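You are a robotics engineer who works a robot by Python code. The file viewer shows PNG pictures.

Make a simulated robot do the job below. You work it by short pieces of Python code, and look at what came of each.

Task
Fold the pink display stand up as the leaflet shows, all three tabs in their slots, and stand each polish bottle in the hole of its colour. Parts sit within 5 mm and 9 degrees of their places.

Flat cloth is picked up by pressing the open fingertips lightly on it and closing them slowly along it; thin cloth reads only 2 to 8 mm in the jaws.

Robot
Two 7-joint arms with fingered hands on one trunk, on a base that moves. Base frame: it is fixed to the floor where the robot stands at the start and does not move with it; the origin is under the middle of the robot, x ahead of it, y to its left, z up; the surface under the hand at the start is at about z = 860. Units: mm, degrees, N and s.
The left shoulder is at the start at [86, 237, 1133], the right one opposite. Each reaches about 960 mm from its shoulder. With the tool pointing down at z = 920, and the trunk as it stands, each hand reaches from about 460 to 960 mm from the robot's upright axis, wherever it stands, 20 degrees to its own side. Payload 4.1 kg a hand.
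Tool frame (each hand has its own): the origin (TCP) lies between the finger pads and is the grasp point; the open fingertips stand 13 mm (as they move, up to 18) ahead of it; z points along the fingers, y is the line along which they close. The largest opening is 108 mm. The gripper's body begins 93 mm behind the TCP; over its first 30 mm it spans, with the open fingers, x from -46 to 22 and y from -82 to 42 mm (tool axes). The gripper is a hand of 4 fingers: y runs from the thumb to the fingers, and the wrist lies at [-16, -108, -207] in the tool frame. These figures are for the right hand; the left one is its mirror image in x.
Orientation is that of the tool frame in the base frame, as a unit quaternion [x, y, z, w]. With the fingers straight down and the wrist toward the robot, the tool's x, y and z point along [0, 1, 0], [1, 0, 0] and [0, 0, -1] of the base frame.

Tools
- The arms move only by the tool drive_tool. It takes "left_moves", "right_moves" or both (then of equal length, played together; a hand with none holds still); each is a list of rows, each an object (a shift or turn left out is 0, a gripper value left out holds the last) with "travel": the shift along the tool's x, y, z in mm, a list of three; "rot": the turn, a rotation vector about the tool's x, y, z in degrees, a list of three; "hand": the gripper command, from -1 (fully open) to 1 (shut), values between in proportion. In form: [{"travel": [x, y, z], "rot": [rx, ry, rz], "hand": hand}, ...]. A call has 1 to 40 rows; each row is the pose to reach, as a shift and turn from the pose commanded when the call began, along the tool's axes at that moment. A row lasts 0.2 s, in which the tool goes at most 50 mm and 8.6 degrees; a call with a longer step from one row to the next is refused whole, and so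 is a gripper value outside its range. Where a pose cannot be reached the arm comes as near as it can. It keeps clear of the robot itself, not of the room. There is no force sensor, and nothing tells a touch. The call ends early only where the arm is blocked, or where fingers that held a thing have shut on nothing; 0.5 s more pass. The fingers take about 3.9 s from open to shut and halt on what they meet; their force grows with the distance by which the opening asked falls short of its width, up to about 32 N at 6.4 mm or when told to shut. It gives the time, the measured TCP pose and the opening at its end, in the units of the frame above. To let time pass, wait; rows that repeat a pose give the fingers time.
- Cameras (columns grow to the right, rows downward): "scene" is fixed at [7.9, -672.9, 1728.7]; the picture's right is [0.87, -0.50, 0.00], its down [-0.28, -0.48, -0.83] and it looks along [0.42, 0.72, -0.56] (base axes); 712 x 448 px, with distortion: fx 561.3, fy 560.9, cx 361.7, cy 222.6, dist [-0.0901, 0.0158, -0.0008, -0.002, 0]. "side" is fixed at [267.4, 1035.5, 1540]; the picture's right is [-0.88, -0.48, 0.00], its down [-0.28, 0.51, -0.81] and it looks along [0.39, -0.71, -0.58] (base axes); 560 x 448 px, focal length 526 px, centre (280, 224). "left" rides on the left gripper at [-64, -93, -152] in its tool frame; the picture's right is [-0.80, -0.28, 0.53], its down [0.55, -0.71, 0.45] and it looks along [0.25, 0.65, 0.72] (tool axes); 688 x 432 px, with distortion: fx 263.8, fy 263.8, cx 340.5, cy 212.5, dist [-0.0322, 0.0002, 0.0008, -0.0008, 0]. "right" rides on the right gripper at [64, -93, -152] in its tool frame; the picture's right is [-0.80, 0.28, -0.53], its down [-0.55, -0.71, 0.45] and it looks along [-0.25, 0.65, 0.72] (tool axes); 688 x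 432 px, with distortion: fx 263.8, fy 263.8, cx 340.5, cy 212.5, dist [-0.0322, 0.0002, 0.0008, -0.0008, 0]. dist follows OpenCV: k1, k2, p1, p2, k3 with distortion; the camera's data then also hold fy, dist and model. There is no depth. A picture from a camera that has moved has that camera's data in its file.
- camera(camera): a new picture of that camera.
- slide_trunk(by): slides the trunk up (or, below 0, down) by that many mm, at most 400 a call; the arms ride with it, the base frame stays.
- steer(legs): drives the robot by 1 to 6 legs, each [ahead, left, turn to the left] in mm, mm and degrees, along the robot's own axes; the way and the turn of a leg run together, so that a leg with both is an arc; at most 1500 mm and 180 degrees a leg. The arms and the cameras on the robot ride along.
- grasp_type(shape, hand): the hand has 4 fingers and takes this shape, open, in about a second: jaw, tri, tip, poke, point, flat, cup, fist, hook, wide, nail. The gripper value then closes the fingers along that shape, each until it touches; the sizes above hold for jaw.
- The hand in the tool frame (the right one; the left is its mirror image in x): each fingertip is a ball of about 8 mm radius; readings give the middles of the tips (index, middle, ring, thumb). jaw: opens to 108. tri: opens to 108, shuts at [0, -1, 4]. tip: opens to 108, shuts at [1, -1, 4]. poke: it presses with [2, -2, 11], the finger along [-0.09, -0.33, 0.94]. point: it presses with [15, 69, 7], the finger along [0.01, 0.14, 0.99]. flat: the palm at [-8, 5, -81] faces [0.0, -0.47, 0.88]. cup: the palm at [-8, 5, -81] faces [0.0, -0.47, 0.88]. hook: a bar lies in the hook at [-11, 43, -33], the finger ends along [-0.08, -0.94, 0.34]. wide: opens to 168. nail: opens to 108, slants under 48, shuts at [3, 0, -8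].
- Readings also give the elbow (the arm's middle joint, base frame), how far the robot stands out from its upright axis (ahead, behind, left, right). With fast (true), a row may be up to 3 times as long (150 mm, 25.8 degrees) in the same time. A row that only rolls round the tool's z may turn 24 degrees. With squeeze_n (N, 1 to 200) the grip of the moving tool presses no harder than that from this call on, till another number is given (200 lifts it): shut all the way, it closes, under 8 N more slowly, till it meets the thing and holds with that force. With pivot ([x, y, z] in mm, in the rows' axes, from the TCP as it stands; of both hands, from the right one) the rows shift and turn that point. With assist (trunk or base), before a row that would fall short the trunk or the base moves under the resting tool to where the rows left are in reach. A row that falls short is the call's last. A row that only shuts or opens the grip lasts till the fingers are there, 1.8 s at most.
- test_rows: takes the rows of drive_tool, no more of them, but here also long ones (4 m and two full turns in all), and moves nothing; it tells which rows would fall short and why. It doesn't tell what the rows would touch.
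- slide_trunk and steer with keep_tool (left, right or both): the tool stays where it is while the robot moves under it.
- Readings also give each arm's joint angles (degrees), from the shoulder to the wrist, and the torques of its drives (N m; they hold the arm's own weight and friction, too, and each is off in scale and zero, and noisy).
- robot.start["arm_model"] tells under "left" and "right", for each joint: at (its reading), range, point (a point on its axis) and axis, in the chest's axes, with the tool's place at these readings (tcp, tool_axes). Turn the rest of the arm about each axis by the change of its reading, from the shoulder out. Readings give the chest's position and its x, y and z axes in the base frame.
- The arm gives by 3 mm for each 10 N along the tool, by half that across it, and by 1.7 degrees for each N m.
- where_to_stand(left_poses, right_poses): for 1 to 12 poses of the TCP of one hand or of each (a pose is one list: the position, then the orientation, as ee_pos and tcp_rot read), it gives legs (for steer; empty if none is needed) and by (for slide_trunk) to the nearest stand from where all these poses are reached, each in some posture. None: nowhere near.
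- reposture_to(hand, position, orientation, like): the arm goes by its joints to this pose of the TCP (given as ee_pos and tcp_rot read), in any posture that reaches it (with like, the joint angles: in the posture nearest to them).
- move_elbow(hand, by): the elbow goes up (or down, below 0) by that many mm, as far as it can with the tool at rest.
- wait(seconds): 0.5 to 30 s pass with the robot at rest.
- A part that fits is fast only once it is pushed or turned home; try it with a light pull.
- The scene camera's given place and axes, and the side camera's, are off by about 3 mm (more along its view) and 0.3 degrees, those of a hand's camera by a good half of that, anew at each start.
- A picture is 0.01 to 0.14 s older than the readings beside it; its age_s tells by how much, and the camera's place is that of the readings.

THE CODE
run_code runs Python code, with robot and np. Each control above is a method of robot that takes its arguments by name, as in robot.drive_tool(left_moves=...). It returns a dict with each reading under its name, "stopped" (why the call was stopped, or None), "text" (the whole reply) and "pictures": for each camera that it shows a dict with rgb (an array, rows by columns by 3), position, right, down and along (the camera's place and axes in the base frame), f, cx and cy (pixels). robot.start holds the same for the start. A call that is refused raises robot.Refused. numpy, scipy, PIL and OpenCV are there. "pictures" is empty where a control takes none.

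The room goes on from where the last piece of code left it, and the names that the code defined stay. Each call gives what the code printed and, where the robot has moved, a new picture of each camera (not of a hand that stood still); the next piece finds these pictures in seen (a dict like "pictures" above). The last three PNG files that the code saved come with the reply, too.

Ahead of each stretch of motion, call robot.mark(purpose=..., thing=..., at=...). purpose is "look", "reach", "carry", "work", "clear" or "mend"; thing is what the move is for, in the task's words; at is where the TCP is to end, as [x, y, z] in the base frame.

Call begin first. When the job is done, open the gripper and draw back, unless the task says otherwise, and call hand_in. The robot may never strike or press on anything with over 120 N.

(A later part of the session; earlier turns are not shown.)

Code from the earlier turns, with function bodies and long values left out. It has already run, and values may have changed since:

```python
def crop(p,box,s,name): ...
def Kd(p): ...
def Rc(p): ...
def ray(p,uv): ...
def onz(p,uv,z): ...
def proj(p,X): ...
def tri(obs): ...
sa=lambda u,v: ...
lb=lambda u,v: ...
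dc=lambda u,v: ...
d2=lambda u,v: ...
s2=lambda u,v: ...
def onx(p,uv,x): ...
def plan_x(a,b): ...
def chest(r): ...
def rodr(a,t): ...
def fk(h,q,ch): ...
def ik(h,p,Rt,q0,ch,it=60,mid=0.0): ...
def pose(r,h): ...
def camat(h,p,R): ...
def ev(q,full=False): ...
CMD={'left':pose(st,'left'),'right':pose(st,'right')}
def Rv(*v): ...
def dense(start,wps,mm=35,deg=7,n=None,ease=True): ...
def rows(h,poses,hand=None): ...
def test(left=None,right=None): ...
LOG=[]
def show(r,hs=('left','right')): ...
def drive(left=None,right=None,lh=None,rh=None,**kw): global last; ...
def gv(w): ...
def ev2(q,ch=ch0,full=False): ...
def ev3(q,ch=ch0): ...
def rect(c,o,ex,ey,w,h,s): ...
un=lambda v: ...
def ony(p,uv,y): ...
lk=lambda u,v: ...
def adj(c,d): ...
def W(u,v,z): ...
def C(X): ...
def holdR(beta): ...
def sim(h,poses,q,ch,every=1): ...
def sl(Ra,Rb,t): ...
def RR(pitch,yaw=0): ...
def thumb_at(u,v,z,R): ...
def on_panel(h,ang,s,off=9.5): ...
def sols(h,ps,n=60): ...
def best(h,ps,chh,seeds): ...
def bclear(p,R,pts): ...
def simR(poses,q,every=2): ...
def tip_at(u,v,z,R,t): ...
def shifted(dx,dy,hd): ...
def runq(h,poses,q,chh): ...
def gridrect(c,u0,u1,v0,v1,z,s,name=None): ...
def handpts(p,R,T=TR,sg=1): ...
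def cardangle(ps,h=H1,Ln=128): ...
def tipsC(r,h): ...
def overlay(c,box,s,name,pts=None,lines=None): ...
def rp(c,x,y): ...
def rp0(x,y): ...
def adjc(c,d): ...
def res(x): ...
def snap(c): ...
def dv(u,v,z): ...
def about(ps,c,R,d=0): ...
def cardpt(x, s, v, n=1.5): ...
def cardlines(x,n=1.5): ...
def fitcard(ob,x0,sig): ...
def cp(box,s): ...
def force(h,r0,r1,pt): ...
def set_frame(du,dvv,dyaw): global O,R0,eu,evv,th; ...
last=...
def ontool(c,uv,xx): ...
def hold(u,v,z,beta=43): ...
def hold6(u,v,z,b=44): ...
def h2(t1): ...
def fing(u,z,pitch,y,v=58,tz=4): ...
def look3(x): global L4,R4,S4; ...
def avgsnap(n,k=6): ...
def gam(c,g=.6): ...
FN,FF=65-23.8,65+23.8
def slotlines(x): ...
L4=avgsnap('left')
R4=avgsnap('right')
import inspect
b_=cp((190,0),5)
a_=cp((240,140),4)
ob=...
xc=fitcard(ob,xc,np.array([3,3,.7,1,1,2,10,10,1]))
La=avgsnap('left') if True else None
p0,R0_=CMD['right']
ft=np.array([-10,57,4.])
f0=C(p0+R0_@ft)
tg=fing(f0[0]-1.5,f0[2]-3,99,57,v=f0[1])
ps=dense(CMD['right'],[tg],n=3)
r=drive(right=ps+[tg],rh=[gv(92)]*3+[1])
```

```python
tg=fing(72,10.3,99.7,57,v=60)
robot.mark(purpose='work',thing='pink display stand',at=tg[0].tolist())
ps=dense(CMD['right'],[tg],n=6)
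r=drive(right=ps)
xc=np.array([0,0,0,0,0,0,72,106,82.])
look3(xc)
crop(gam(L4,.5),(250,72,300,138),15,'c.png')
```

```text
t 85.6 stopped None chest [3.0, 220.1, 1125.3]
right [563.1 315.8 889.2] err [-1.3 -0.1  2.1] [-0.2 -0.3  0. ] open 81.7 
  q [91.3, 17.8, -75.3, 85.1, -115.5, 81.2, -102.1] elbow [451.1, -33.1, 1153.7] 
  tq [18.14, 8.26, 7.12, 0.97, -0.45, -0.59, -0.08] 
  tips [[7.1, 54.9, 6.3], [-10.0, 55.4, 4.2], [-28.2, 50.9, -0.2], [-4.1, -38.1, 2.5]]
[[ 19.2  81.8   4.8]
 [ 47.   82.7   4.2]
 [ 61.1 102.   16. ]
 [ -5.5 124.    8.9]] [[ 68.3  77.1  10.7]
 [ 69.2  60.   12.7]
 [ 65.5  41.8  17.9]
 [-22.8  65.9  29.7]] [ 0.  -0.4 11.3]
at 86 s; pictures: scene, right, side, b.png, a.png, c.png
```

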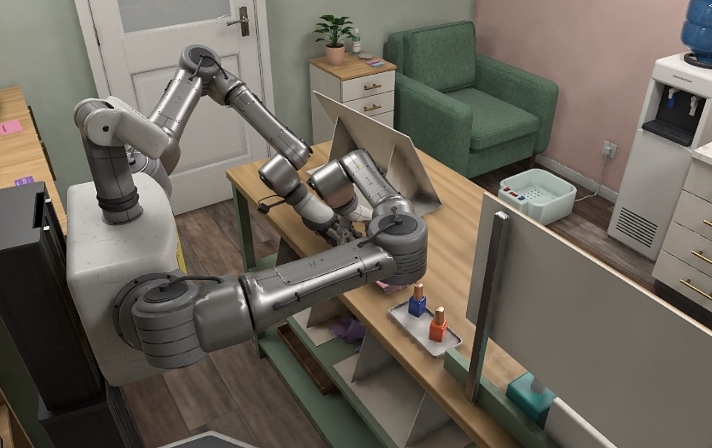

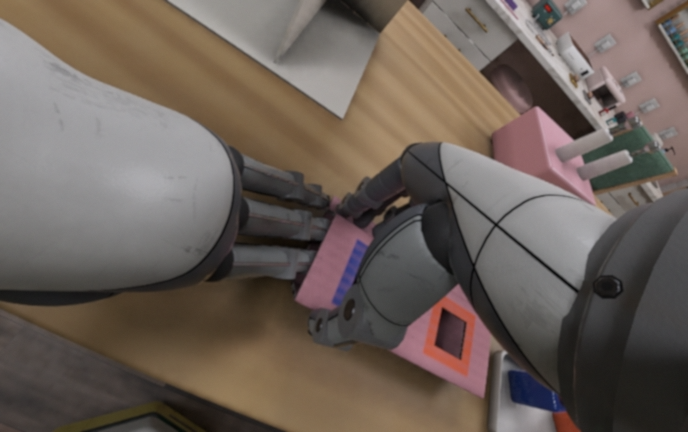

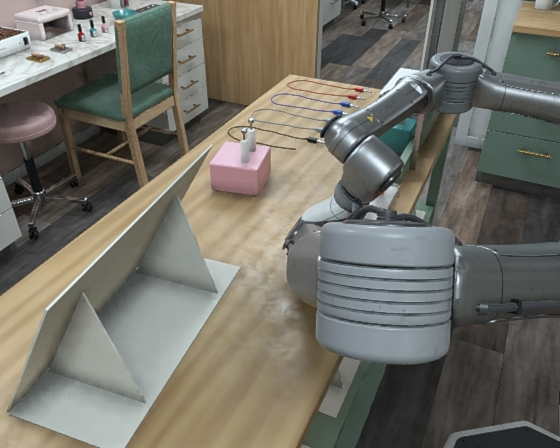

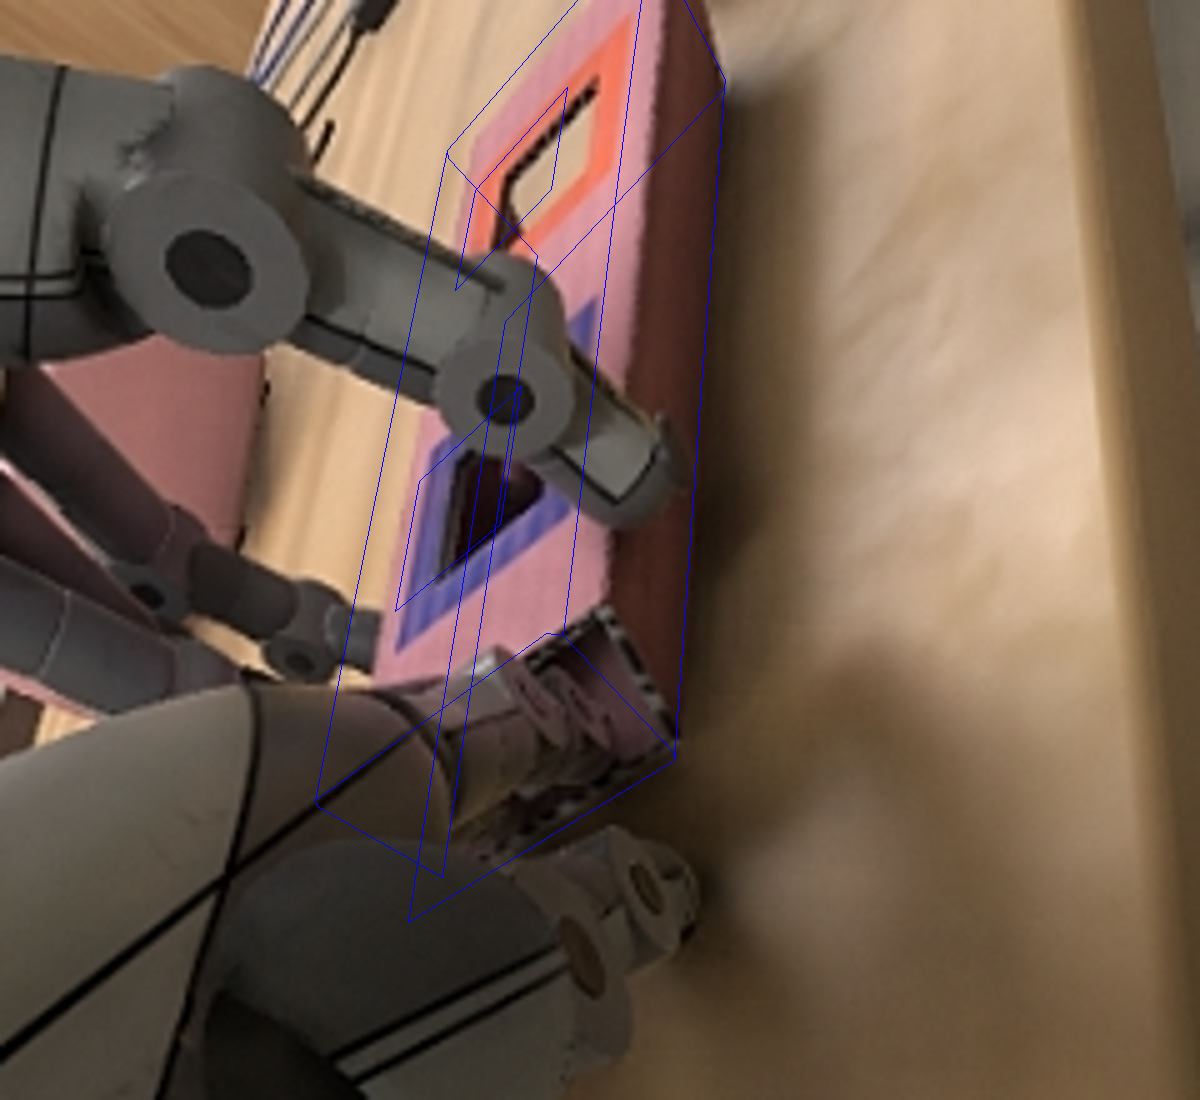

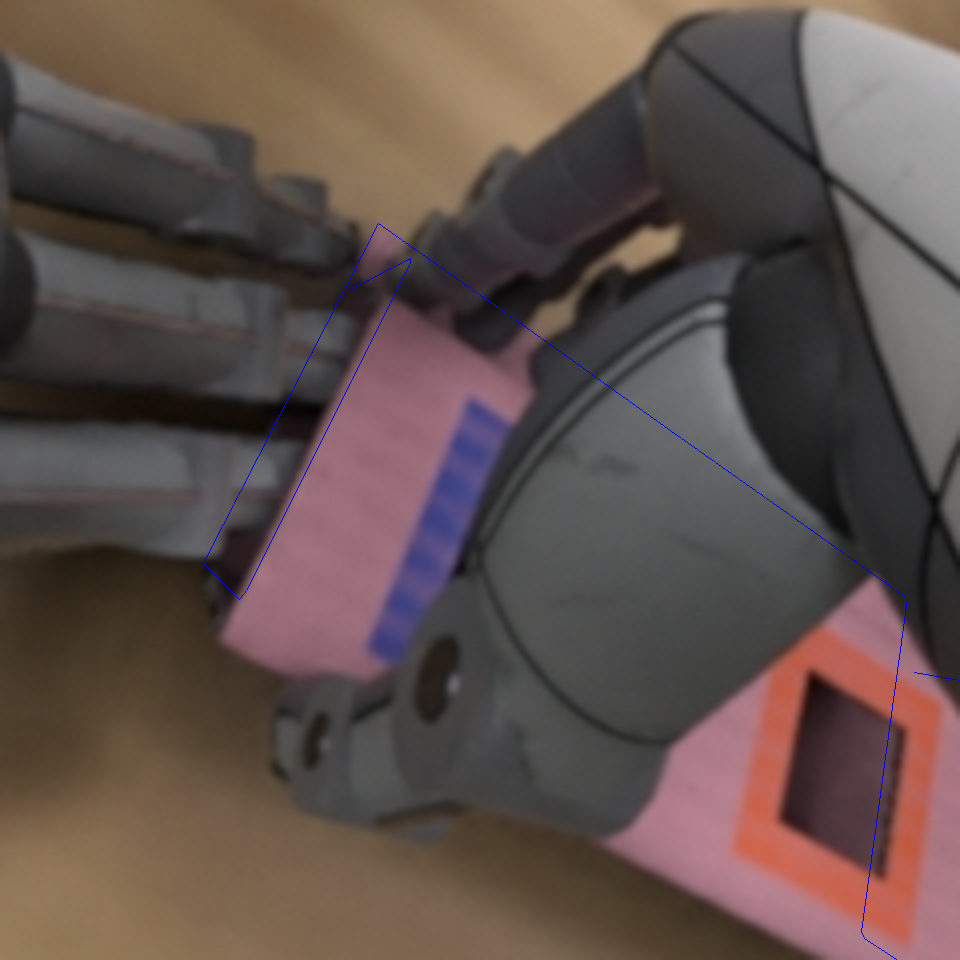

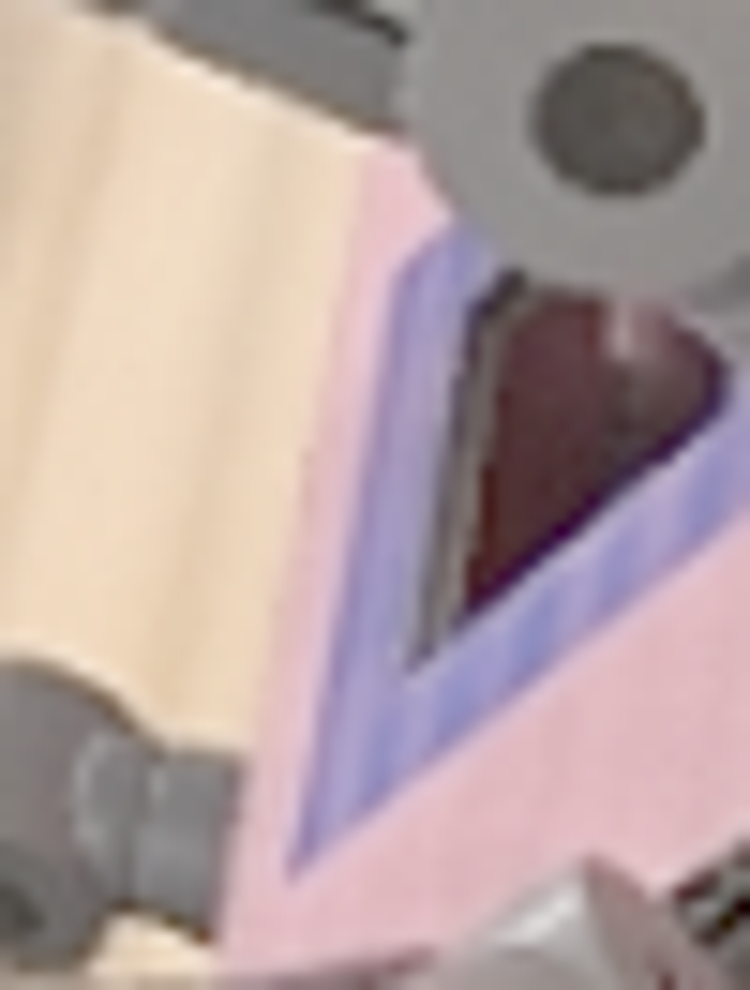

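```python
tg=fing(76,10,103,57,v=59)
robot.mark(purpose='work',thing='pink display stand',at=tg[0].tolist())
ps=dense(CMD['right'],[tg],n=4)
r=drive(right=ps)
xc=np.array([0.4,-2.6,-0.6,-0.4,1.3,0.4,65,112,70.])
look3(xc)
crop(gam(L4,.5),(250,0,340,150),7,'c.png')
```

```text
t 86.9 stopped None chest [3.4, 220.0, 1125.3]
right [569.5 316.7 892.4] err [0.2 1.5 2.4] [ 0.2 -0.4  0.1] open 82.0 
  q [90.9, 17.5, -74.4, 81.5, -112.3, 81.2, -106.0] elbow [452.0, -30.0, 1153.7] 
  tq [19.06, 8.98, 7.43, 1.53, -0.07, -0.48, -0.07] 
  tips [[9.1, 56.7, 4.9], [-10.0, 55.4, 4.2], [-28.2, 50.9, -0.2], [-3.9, -37.3, 3.2]]
[[ 17.8  81.    3.6]
 [ 44.5  82.4   4.7]
 [ 60.  101.8  16.3]
 [ -7.7 124.7   8.4]] [[ 75.9  79.8  12. ]
 [ 74.8  60.7  12.9]
 [ 71.4  42.4  18.1]
 [-15.5  66.6  34.1]] [-0.8  0.9 13.4]
at 87 s; pictures: scene, right, left, side, b.png, a.png, c.png
```

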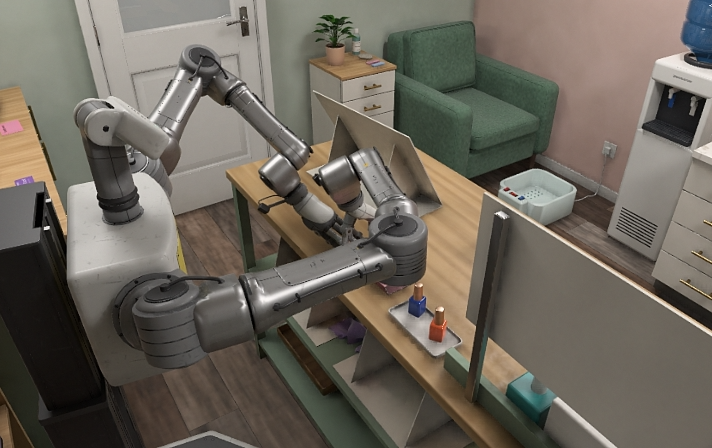

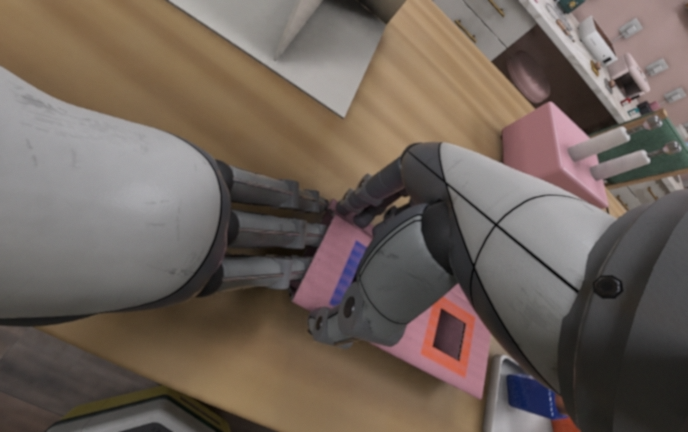

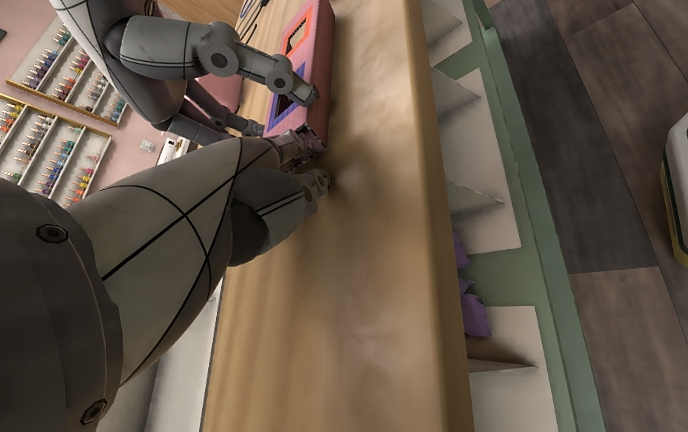

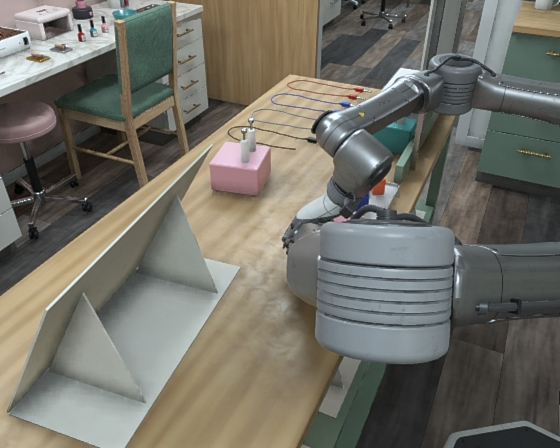

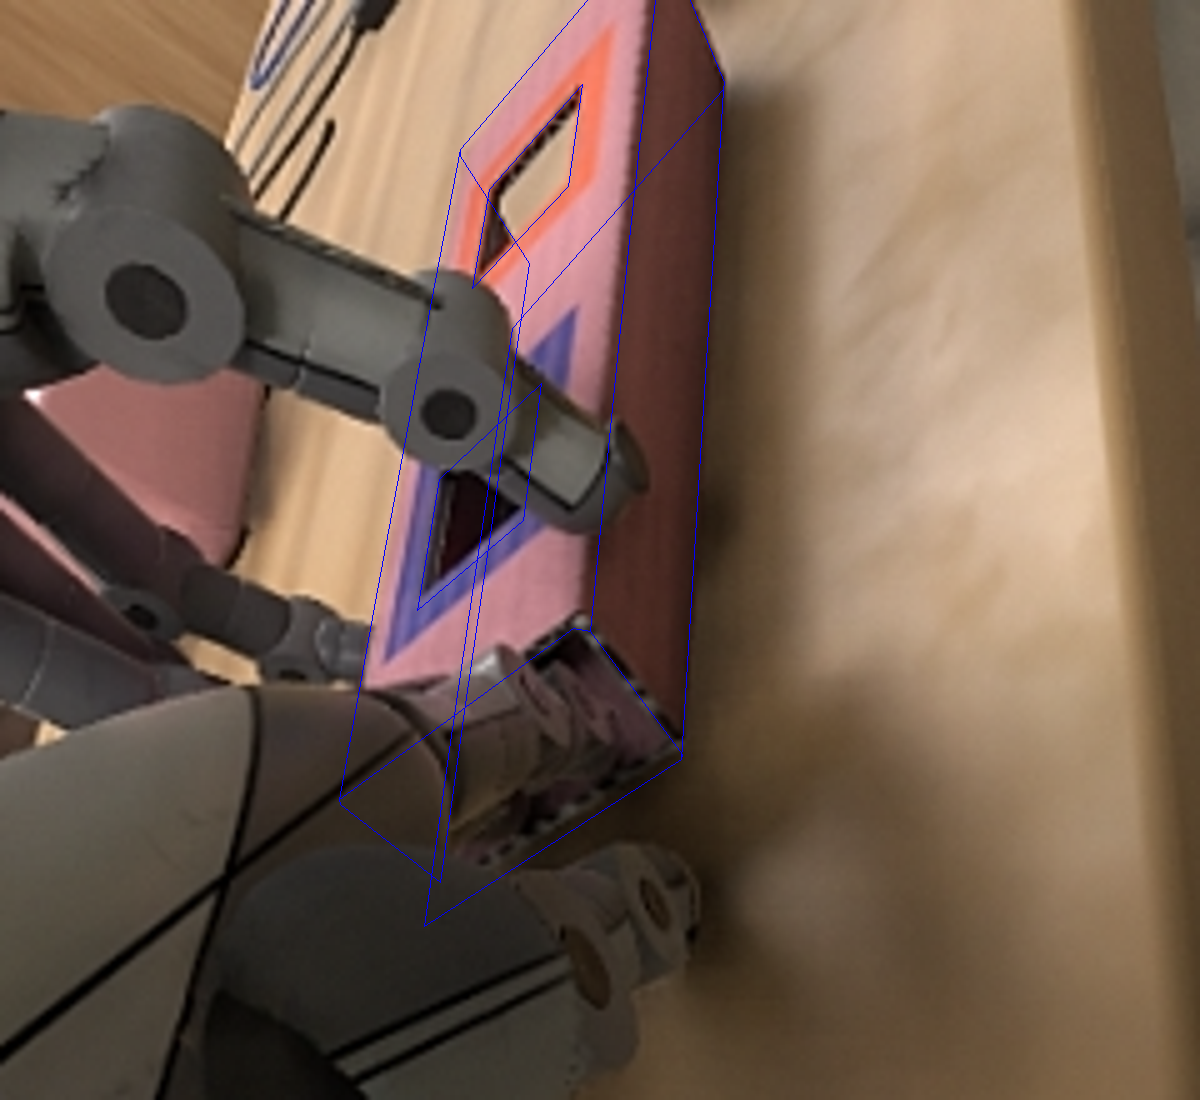

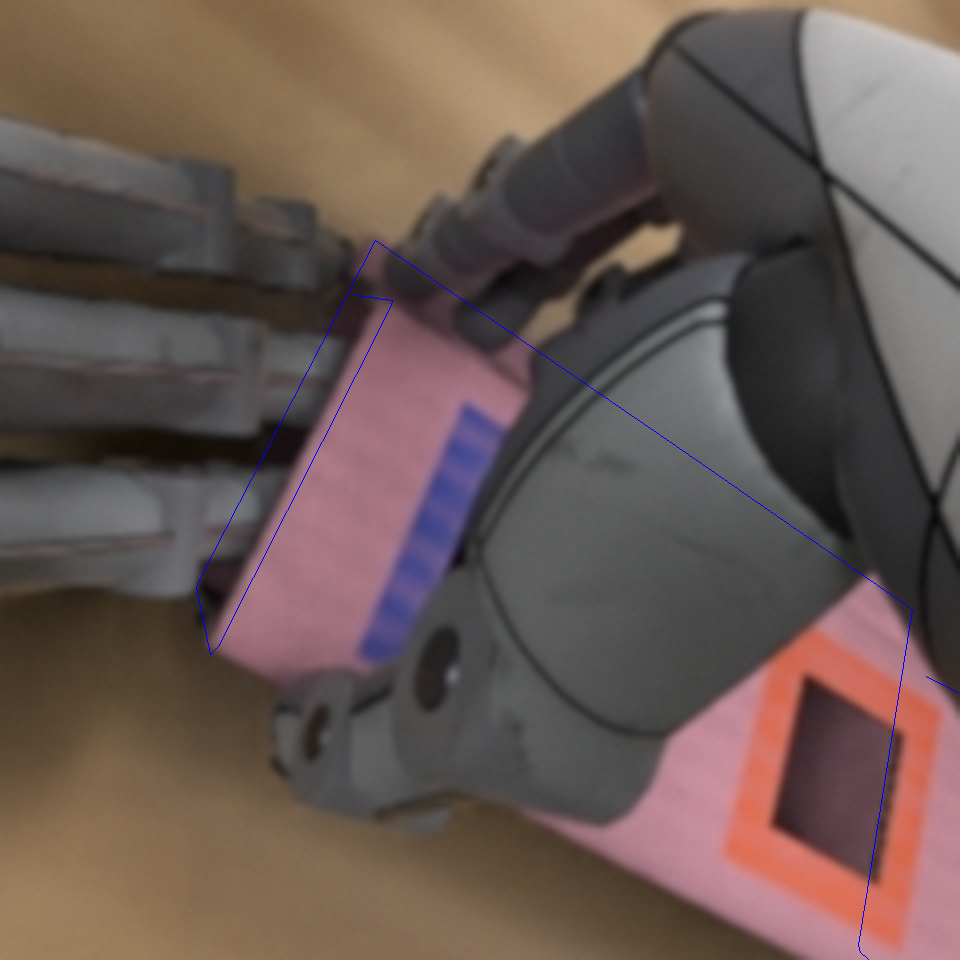

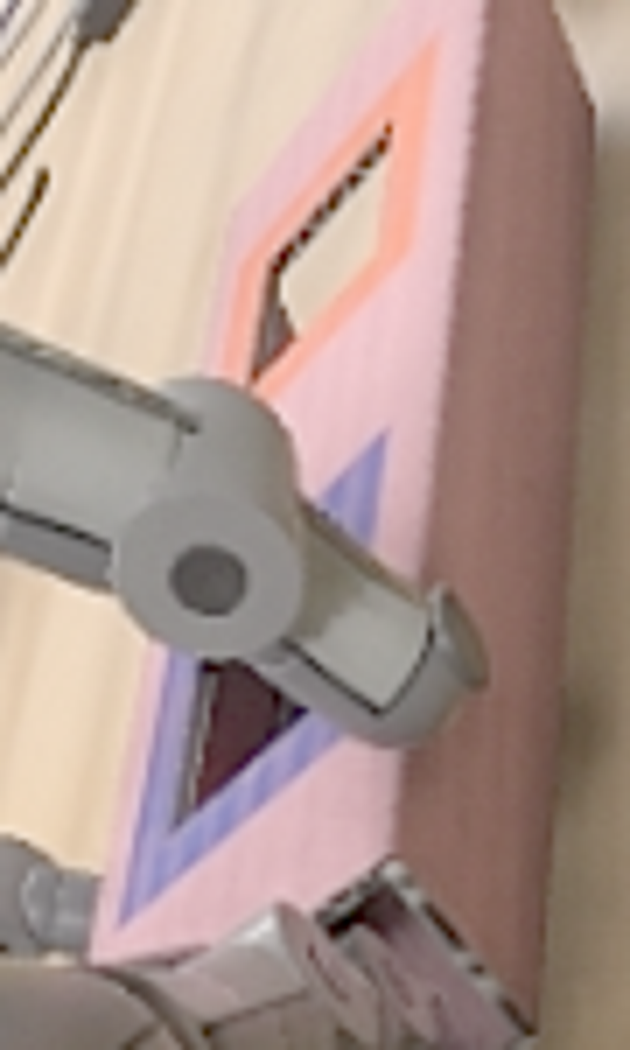

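```python
ob=[(L4,(FN,-65.8,-1.5),b_(614,24)),(L4,(FF,-65.8,-1.5),b_(466,186)),(L4,(FN,-18.2,-1.5),b_(596,180)),(L4,(FF,65.8,-1.5),b_(383,667)),(L4,(FN,18.2,-1.5),b_(579,302)),
(L4,(98.3,-90,-1.5),b_(464,150)),(L4,(32.01,90,-1.5),b_(578,617)),(L4,(0.01,90,-1.5),b_(684,748)),
(R4,(FF,65.8,-1.5),a_(464,402)),(R4,(FN,65.8,-1.5),a_(358,652)),(R4,(32.01,90,-1.5),a_(213,650)),(R4,(FN,-18.2,-1.5),a_(722,857)),(R4,(FN,-65.8,-1.5),a_(901,955)),(R4,(FF,-65.8,-1.5),a_(943,712))]
xc=fitcard(ob,[0,0,0,0,0,0,65,112,70],np.array([3,3,.5,.5,.5,2,10,10,1]))
for s in(32,98.3,128,131):print(s,cardpt(xc,s,60,0),cardpt(xc,s,-60,0))
ls=[]
for t in (50,60,70,80):
    x=xc.copy();x[8]=t;ls.append([cardpt(x,s,-90,1.5) for s in(98.31,128)])
overlay(gam(L4,.5),(275,25,305,65),24,'a.png',None,ls)
crop(gam(L4,.45),(268,88,302,125),24,'b.png')
crop(gam(R4,.6),(310,180,390,250),12,'c.png')
print(force('right',LOG[-2][1],last,W(-10,66,30)))
```

```text
[-0.9, -1.1, -0.1, -0.1, 0.0, 0.8, 67.6, 110.7, 70.0] res [-1.0, 1.6, 0.6, 1.3, -1.3, 1.0, -0.1, 0.2, -1.3, 3.9, -1.2, 0.7, -1.6, 1.8, 0.2, 1.1, 1.4, 3.4, 1.0, 2.8, -0.9, -0.1, 2.0, 1.7, -0.1, 0.1, 0.2, 2.4]
32 [-14.   58.8  27.9] [-12.2 -61.2  28.1]
98.3 [52.3 59.7 29.8] [ 54.  -60.3  30. ]
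128 [63.3 59.8  2.3] [ 65.  -60.1   2.4]
131 [64.4 59.9 -0.5] [ 66.1 -60.1  -0.4]
[ 1.6  1.9 -2.8]
at 87 s; pictures: a.png, b.png, c.png
```

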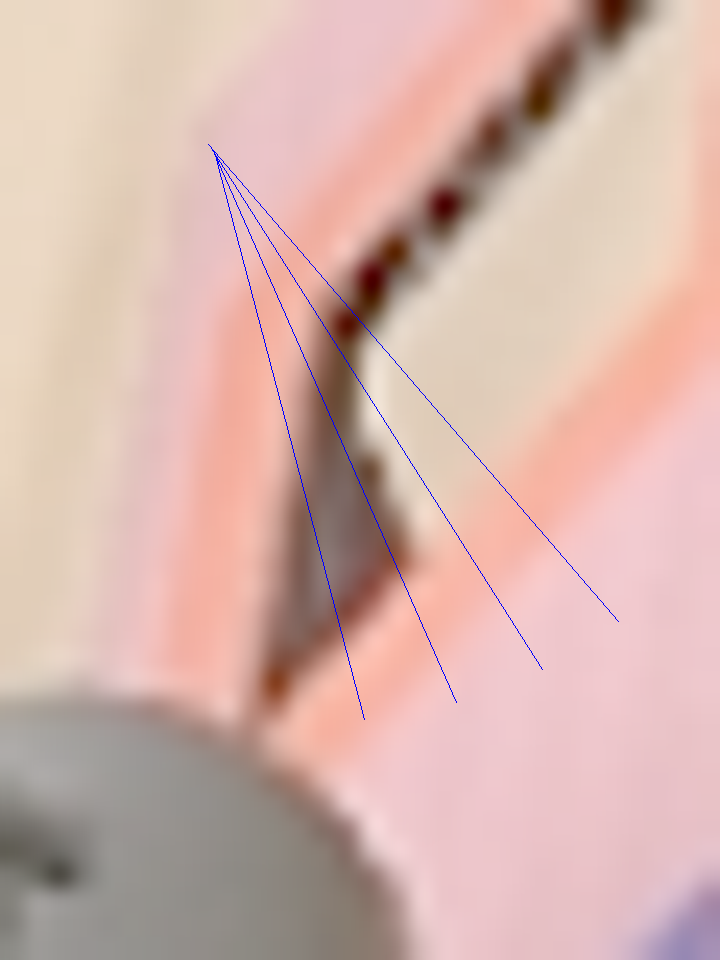

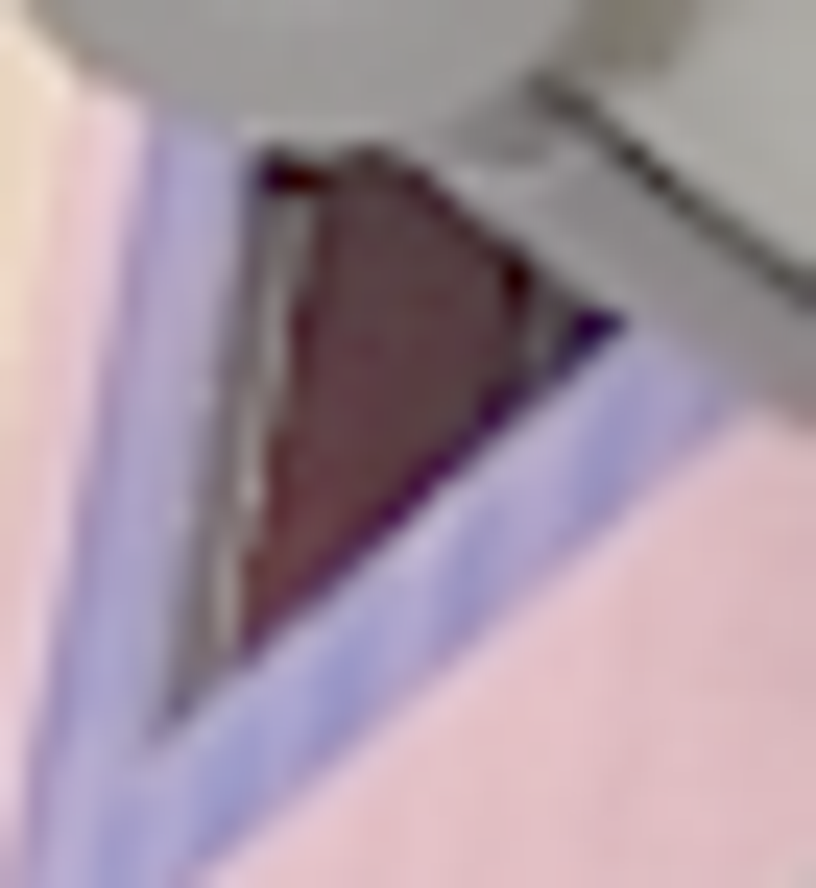

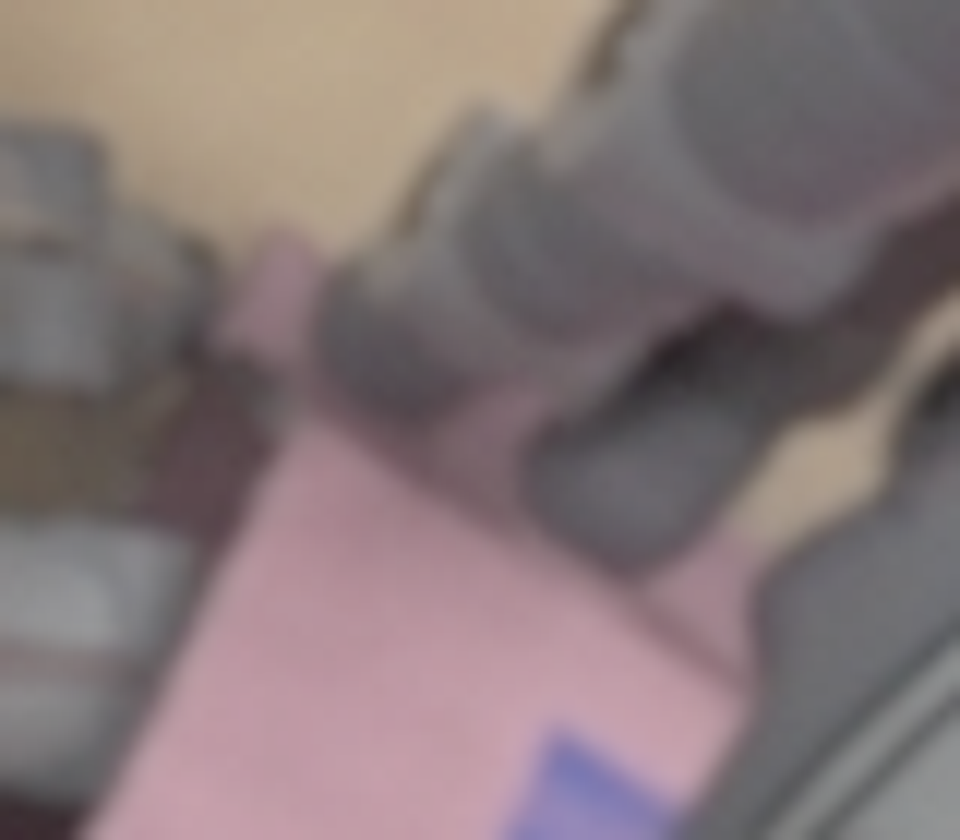

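```python
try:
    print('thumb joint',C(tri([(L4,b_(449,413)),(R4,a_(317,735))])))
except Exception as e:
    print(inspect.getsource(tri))
w1=fing(66,11,100,57,v=59);w2=fing(61,11.5,98.5,57,v=58);tg=fing(58.5,11.5,92.5,56,v=57)
ps=dense(CMD['right'],[w1,w2],n=6)+dense(w2,[tg],n=4)
robot.mark(purpose='mend',thing='pink display stand',at=tg[0].tolist())
r=drive(right=ps,rh=[1]*4+[gv(88)]*6)
xc=np.array([-0.5,-1.5,-0.1,0,0,0.6,55,120,80.])
look3(xc)
crop(gam(L4,.5),(250,0,340,150),7,'c.png')
```

```text
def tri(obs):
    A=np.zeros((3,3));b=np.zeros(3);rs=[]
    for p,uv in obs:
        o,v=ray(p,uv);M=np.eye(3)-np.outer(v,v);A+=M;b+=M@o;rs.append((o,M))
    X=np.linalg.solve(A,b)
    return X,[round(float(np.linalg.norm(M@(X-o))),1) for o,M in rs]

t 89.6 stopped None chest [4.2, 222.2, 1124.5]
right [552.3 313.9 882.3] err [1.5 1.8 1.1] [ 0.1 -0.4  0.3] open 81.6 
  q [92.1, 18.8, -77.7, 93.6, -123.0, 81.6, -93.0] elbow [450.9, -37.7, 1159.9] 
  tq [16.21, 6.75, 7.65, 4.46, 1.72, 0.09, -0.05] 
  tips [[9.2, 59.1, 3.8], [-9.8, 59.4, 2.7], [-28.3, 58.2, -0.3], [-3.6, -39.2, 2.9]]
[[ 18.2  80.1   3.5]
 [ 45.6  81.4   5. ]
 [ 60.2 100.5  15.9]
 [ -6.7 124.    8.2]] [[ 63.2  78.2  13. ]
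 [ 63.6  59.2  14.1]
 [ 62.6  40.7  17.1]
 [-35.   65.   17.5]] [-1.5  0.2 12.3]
at 90 s; pictures: scene, right, left, side, b.png, a.png, c.png
```

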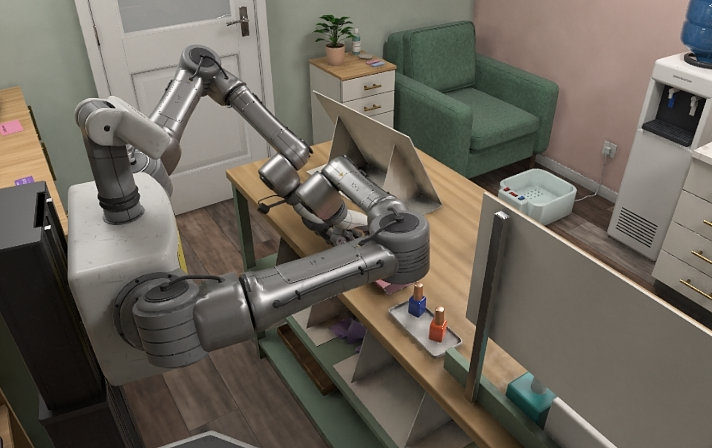

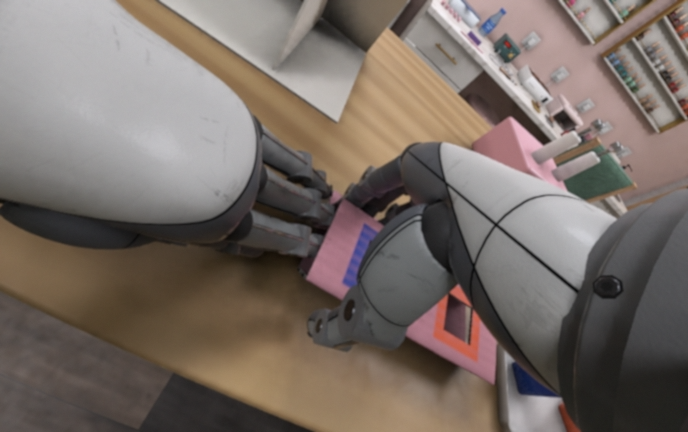

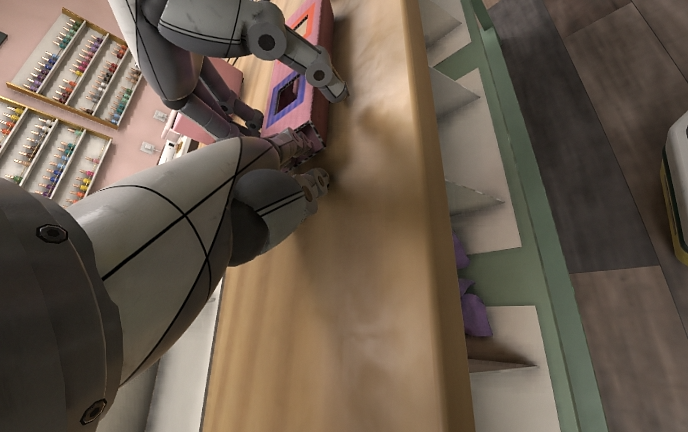

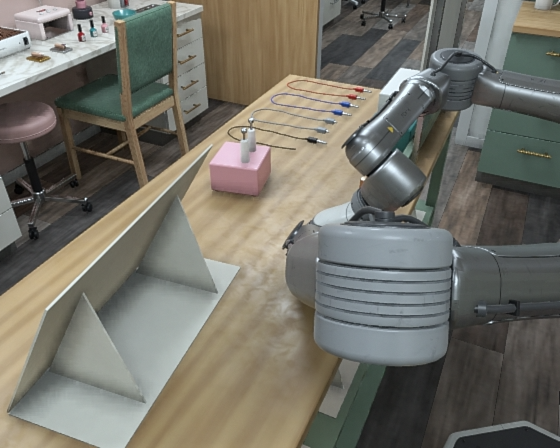

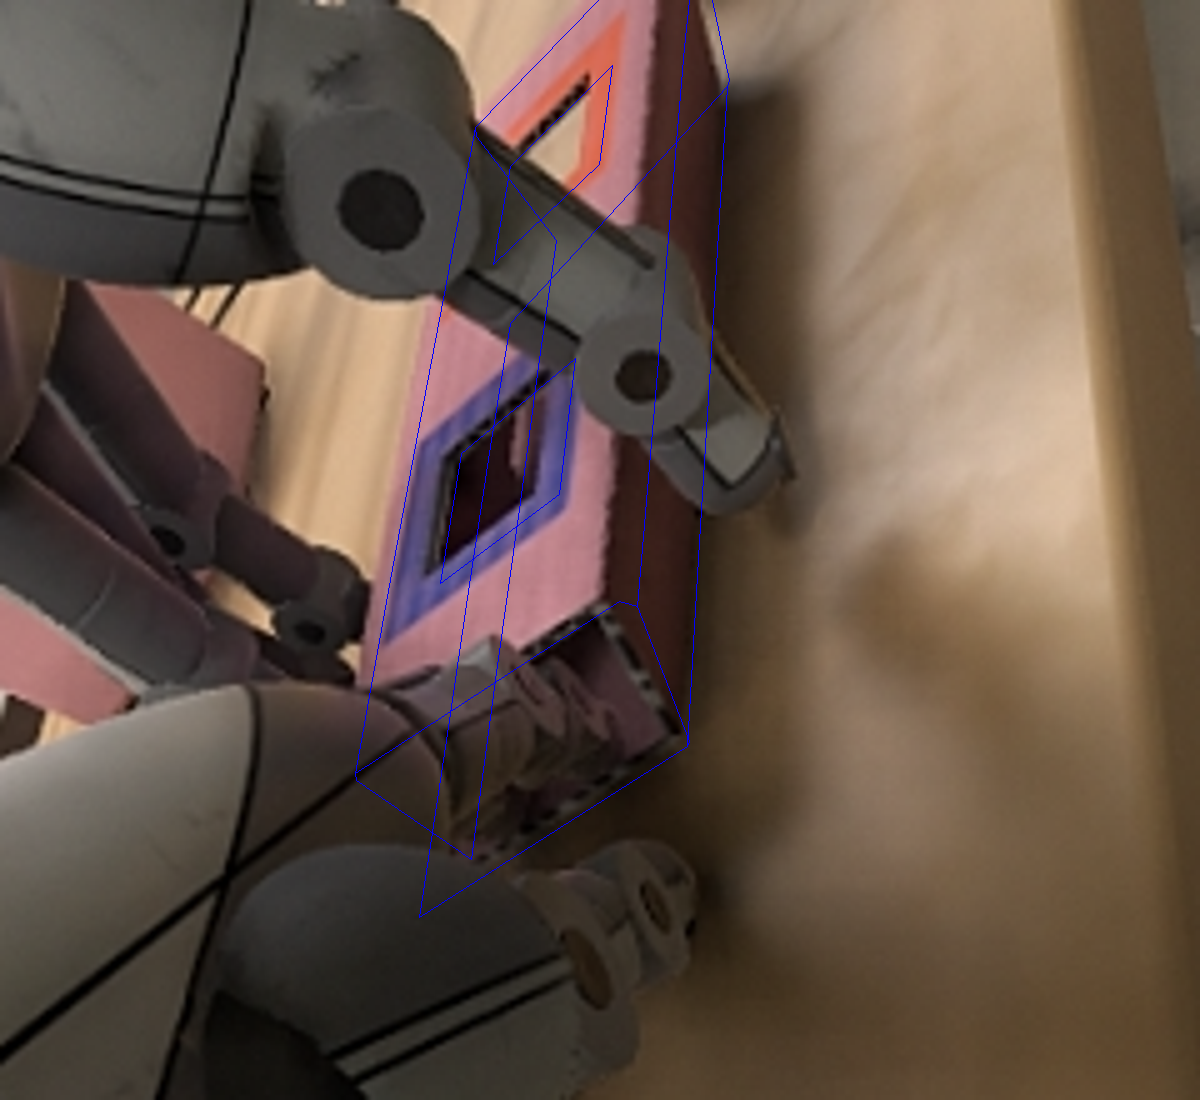

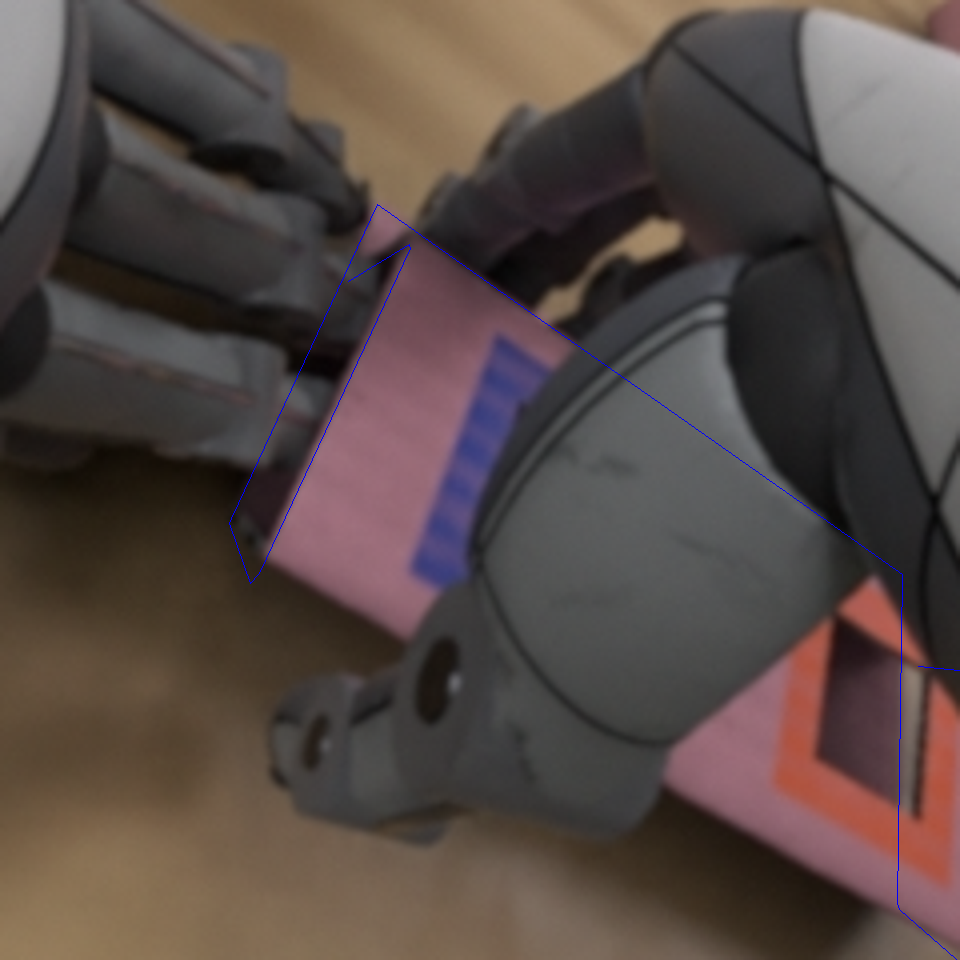

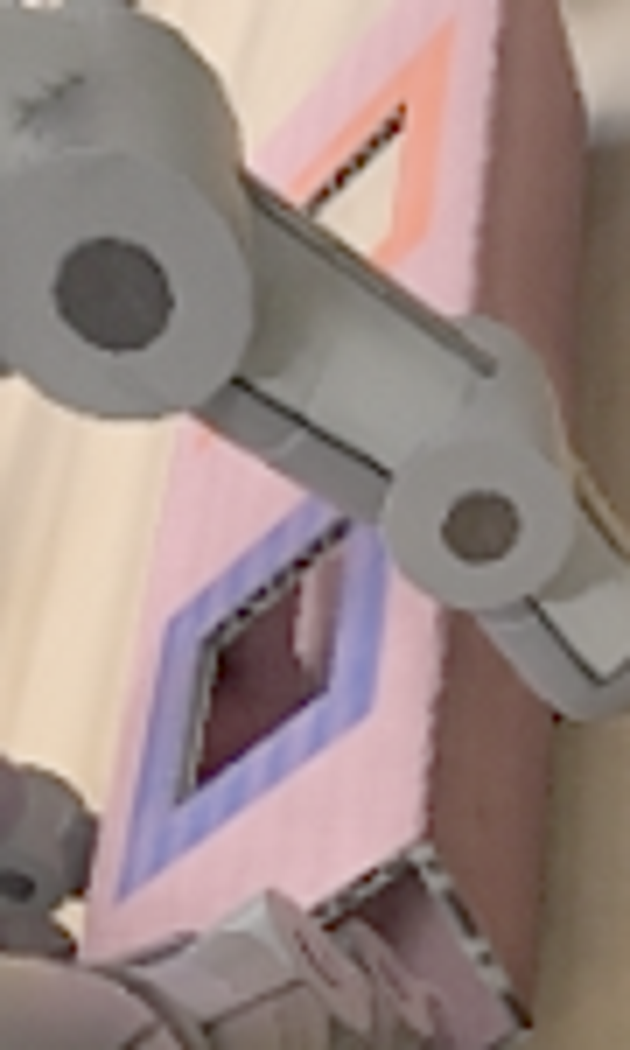

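```python
tg=fing(57,11.5,92.5,56,v=57)
robot.mark(purpose='work',thing='pink display stand',at=tg[0].tolist())
r=drive(right=[tg,tg],rh=[gv(88),1])
xc=np.array([-0.5,-1.5,-0.1,0,0,0.6,61,114,84.])
look3(xc)
overlay(gam(L4,.5),(265,68,305,124),18,'c.png',None,slotlines(xc))
```

```text
t 93.8 stopped None chest [4.5, 220.4, 1124.5]
right [551.  313.2 882.8] err [1.7 1.2 1.6] [ 0.  -0.5  0.3] open 66.9 
  q [92.0, 18.8, -77.8, 93.8, -123.1, 81.8, -92.8] elbow [450.9, -37.7, 1159.9] 
  tq [17.45, 5.21, 8.21, 4.57, 1.87, -0.43, -0.19] 
  tips [[9.8, 55.0, 4.7], [-10.8, 55.0, 4.3], [-27.2, 55.3, -0.4], [-0.5, -22.9, 2.1]]
[[ 19.1  82.4   4. ]
 [ 43.3  82.4   4.9]
 [ 60.8 101.5  16.4]
 [ -6.7 125.6   7.9]] [[ 57.7  78.2  12.9]
 [ 57.8  57.6  13.3]
 [ 58.4  41.2  18. ]
 [-20.   67.5  18.2]] [-2.   0.  13.5]
at 94 s; pictures: scene, right, side, b.png, a.png, c.png
```

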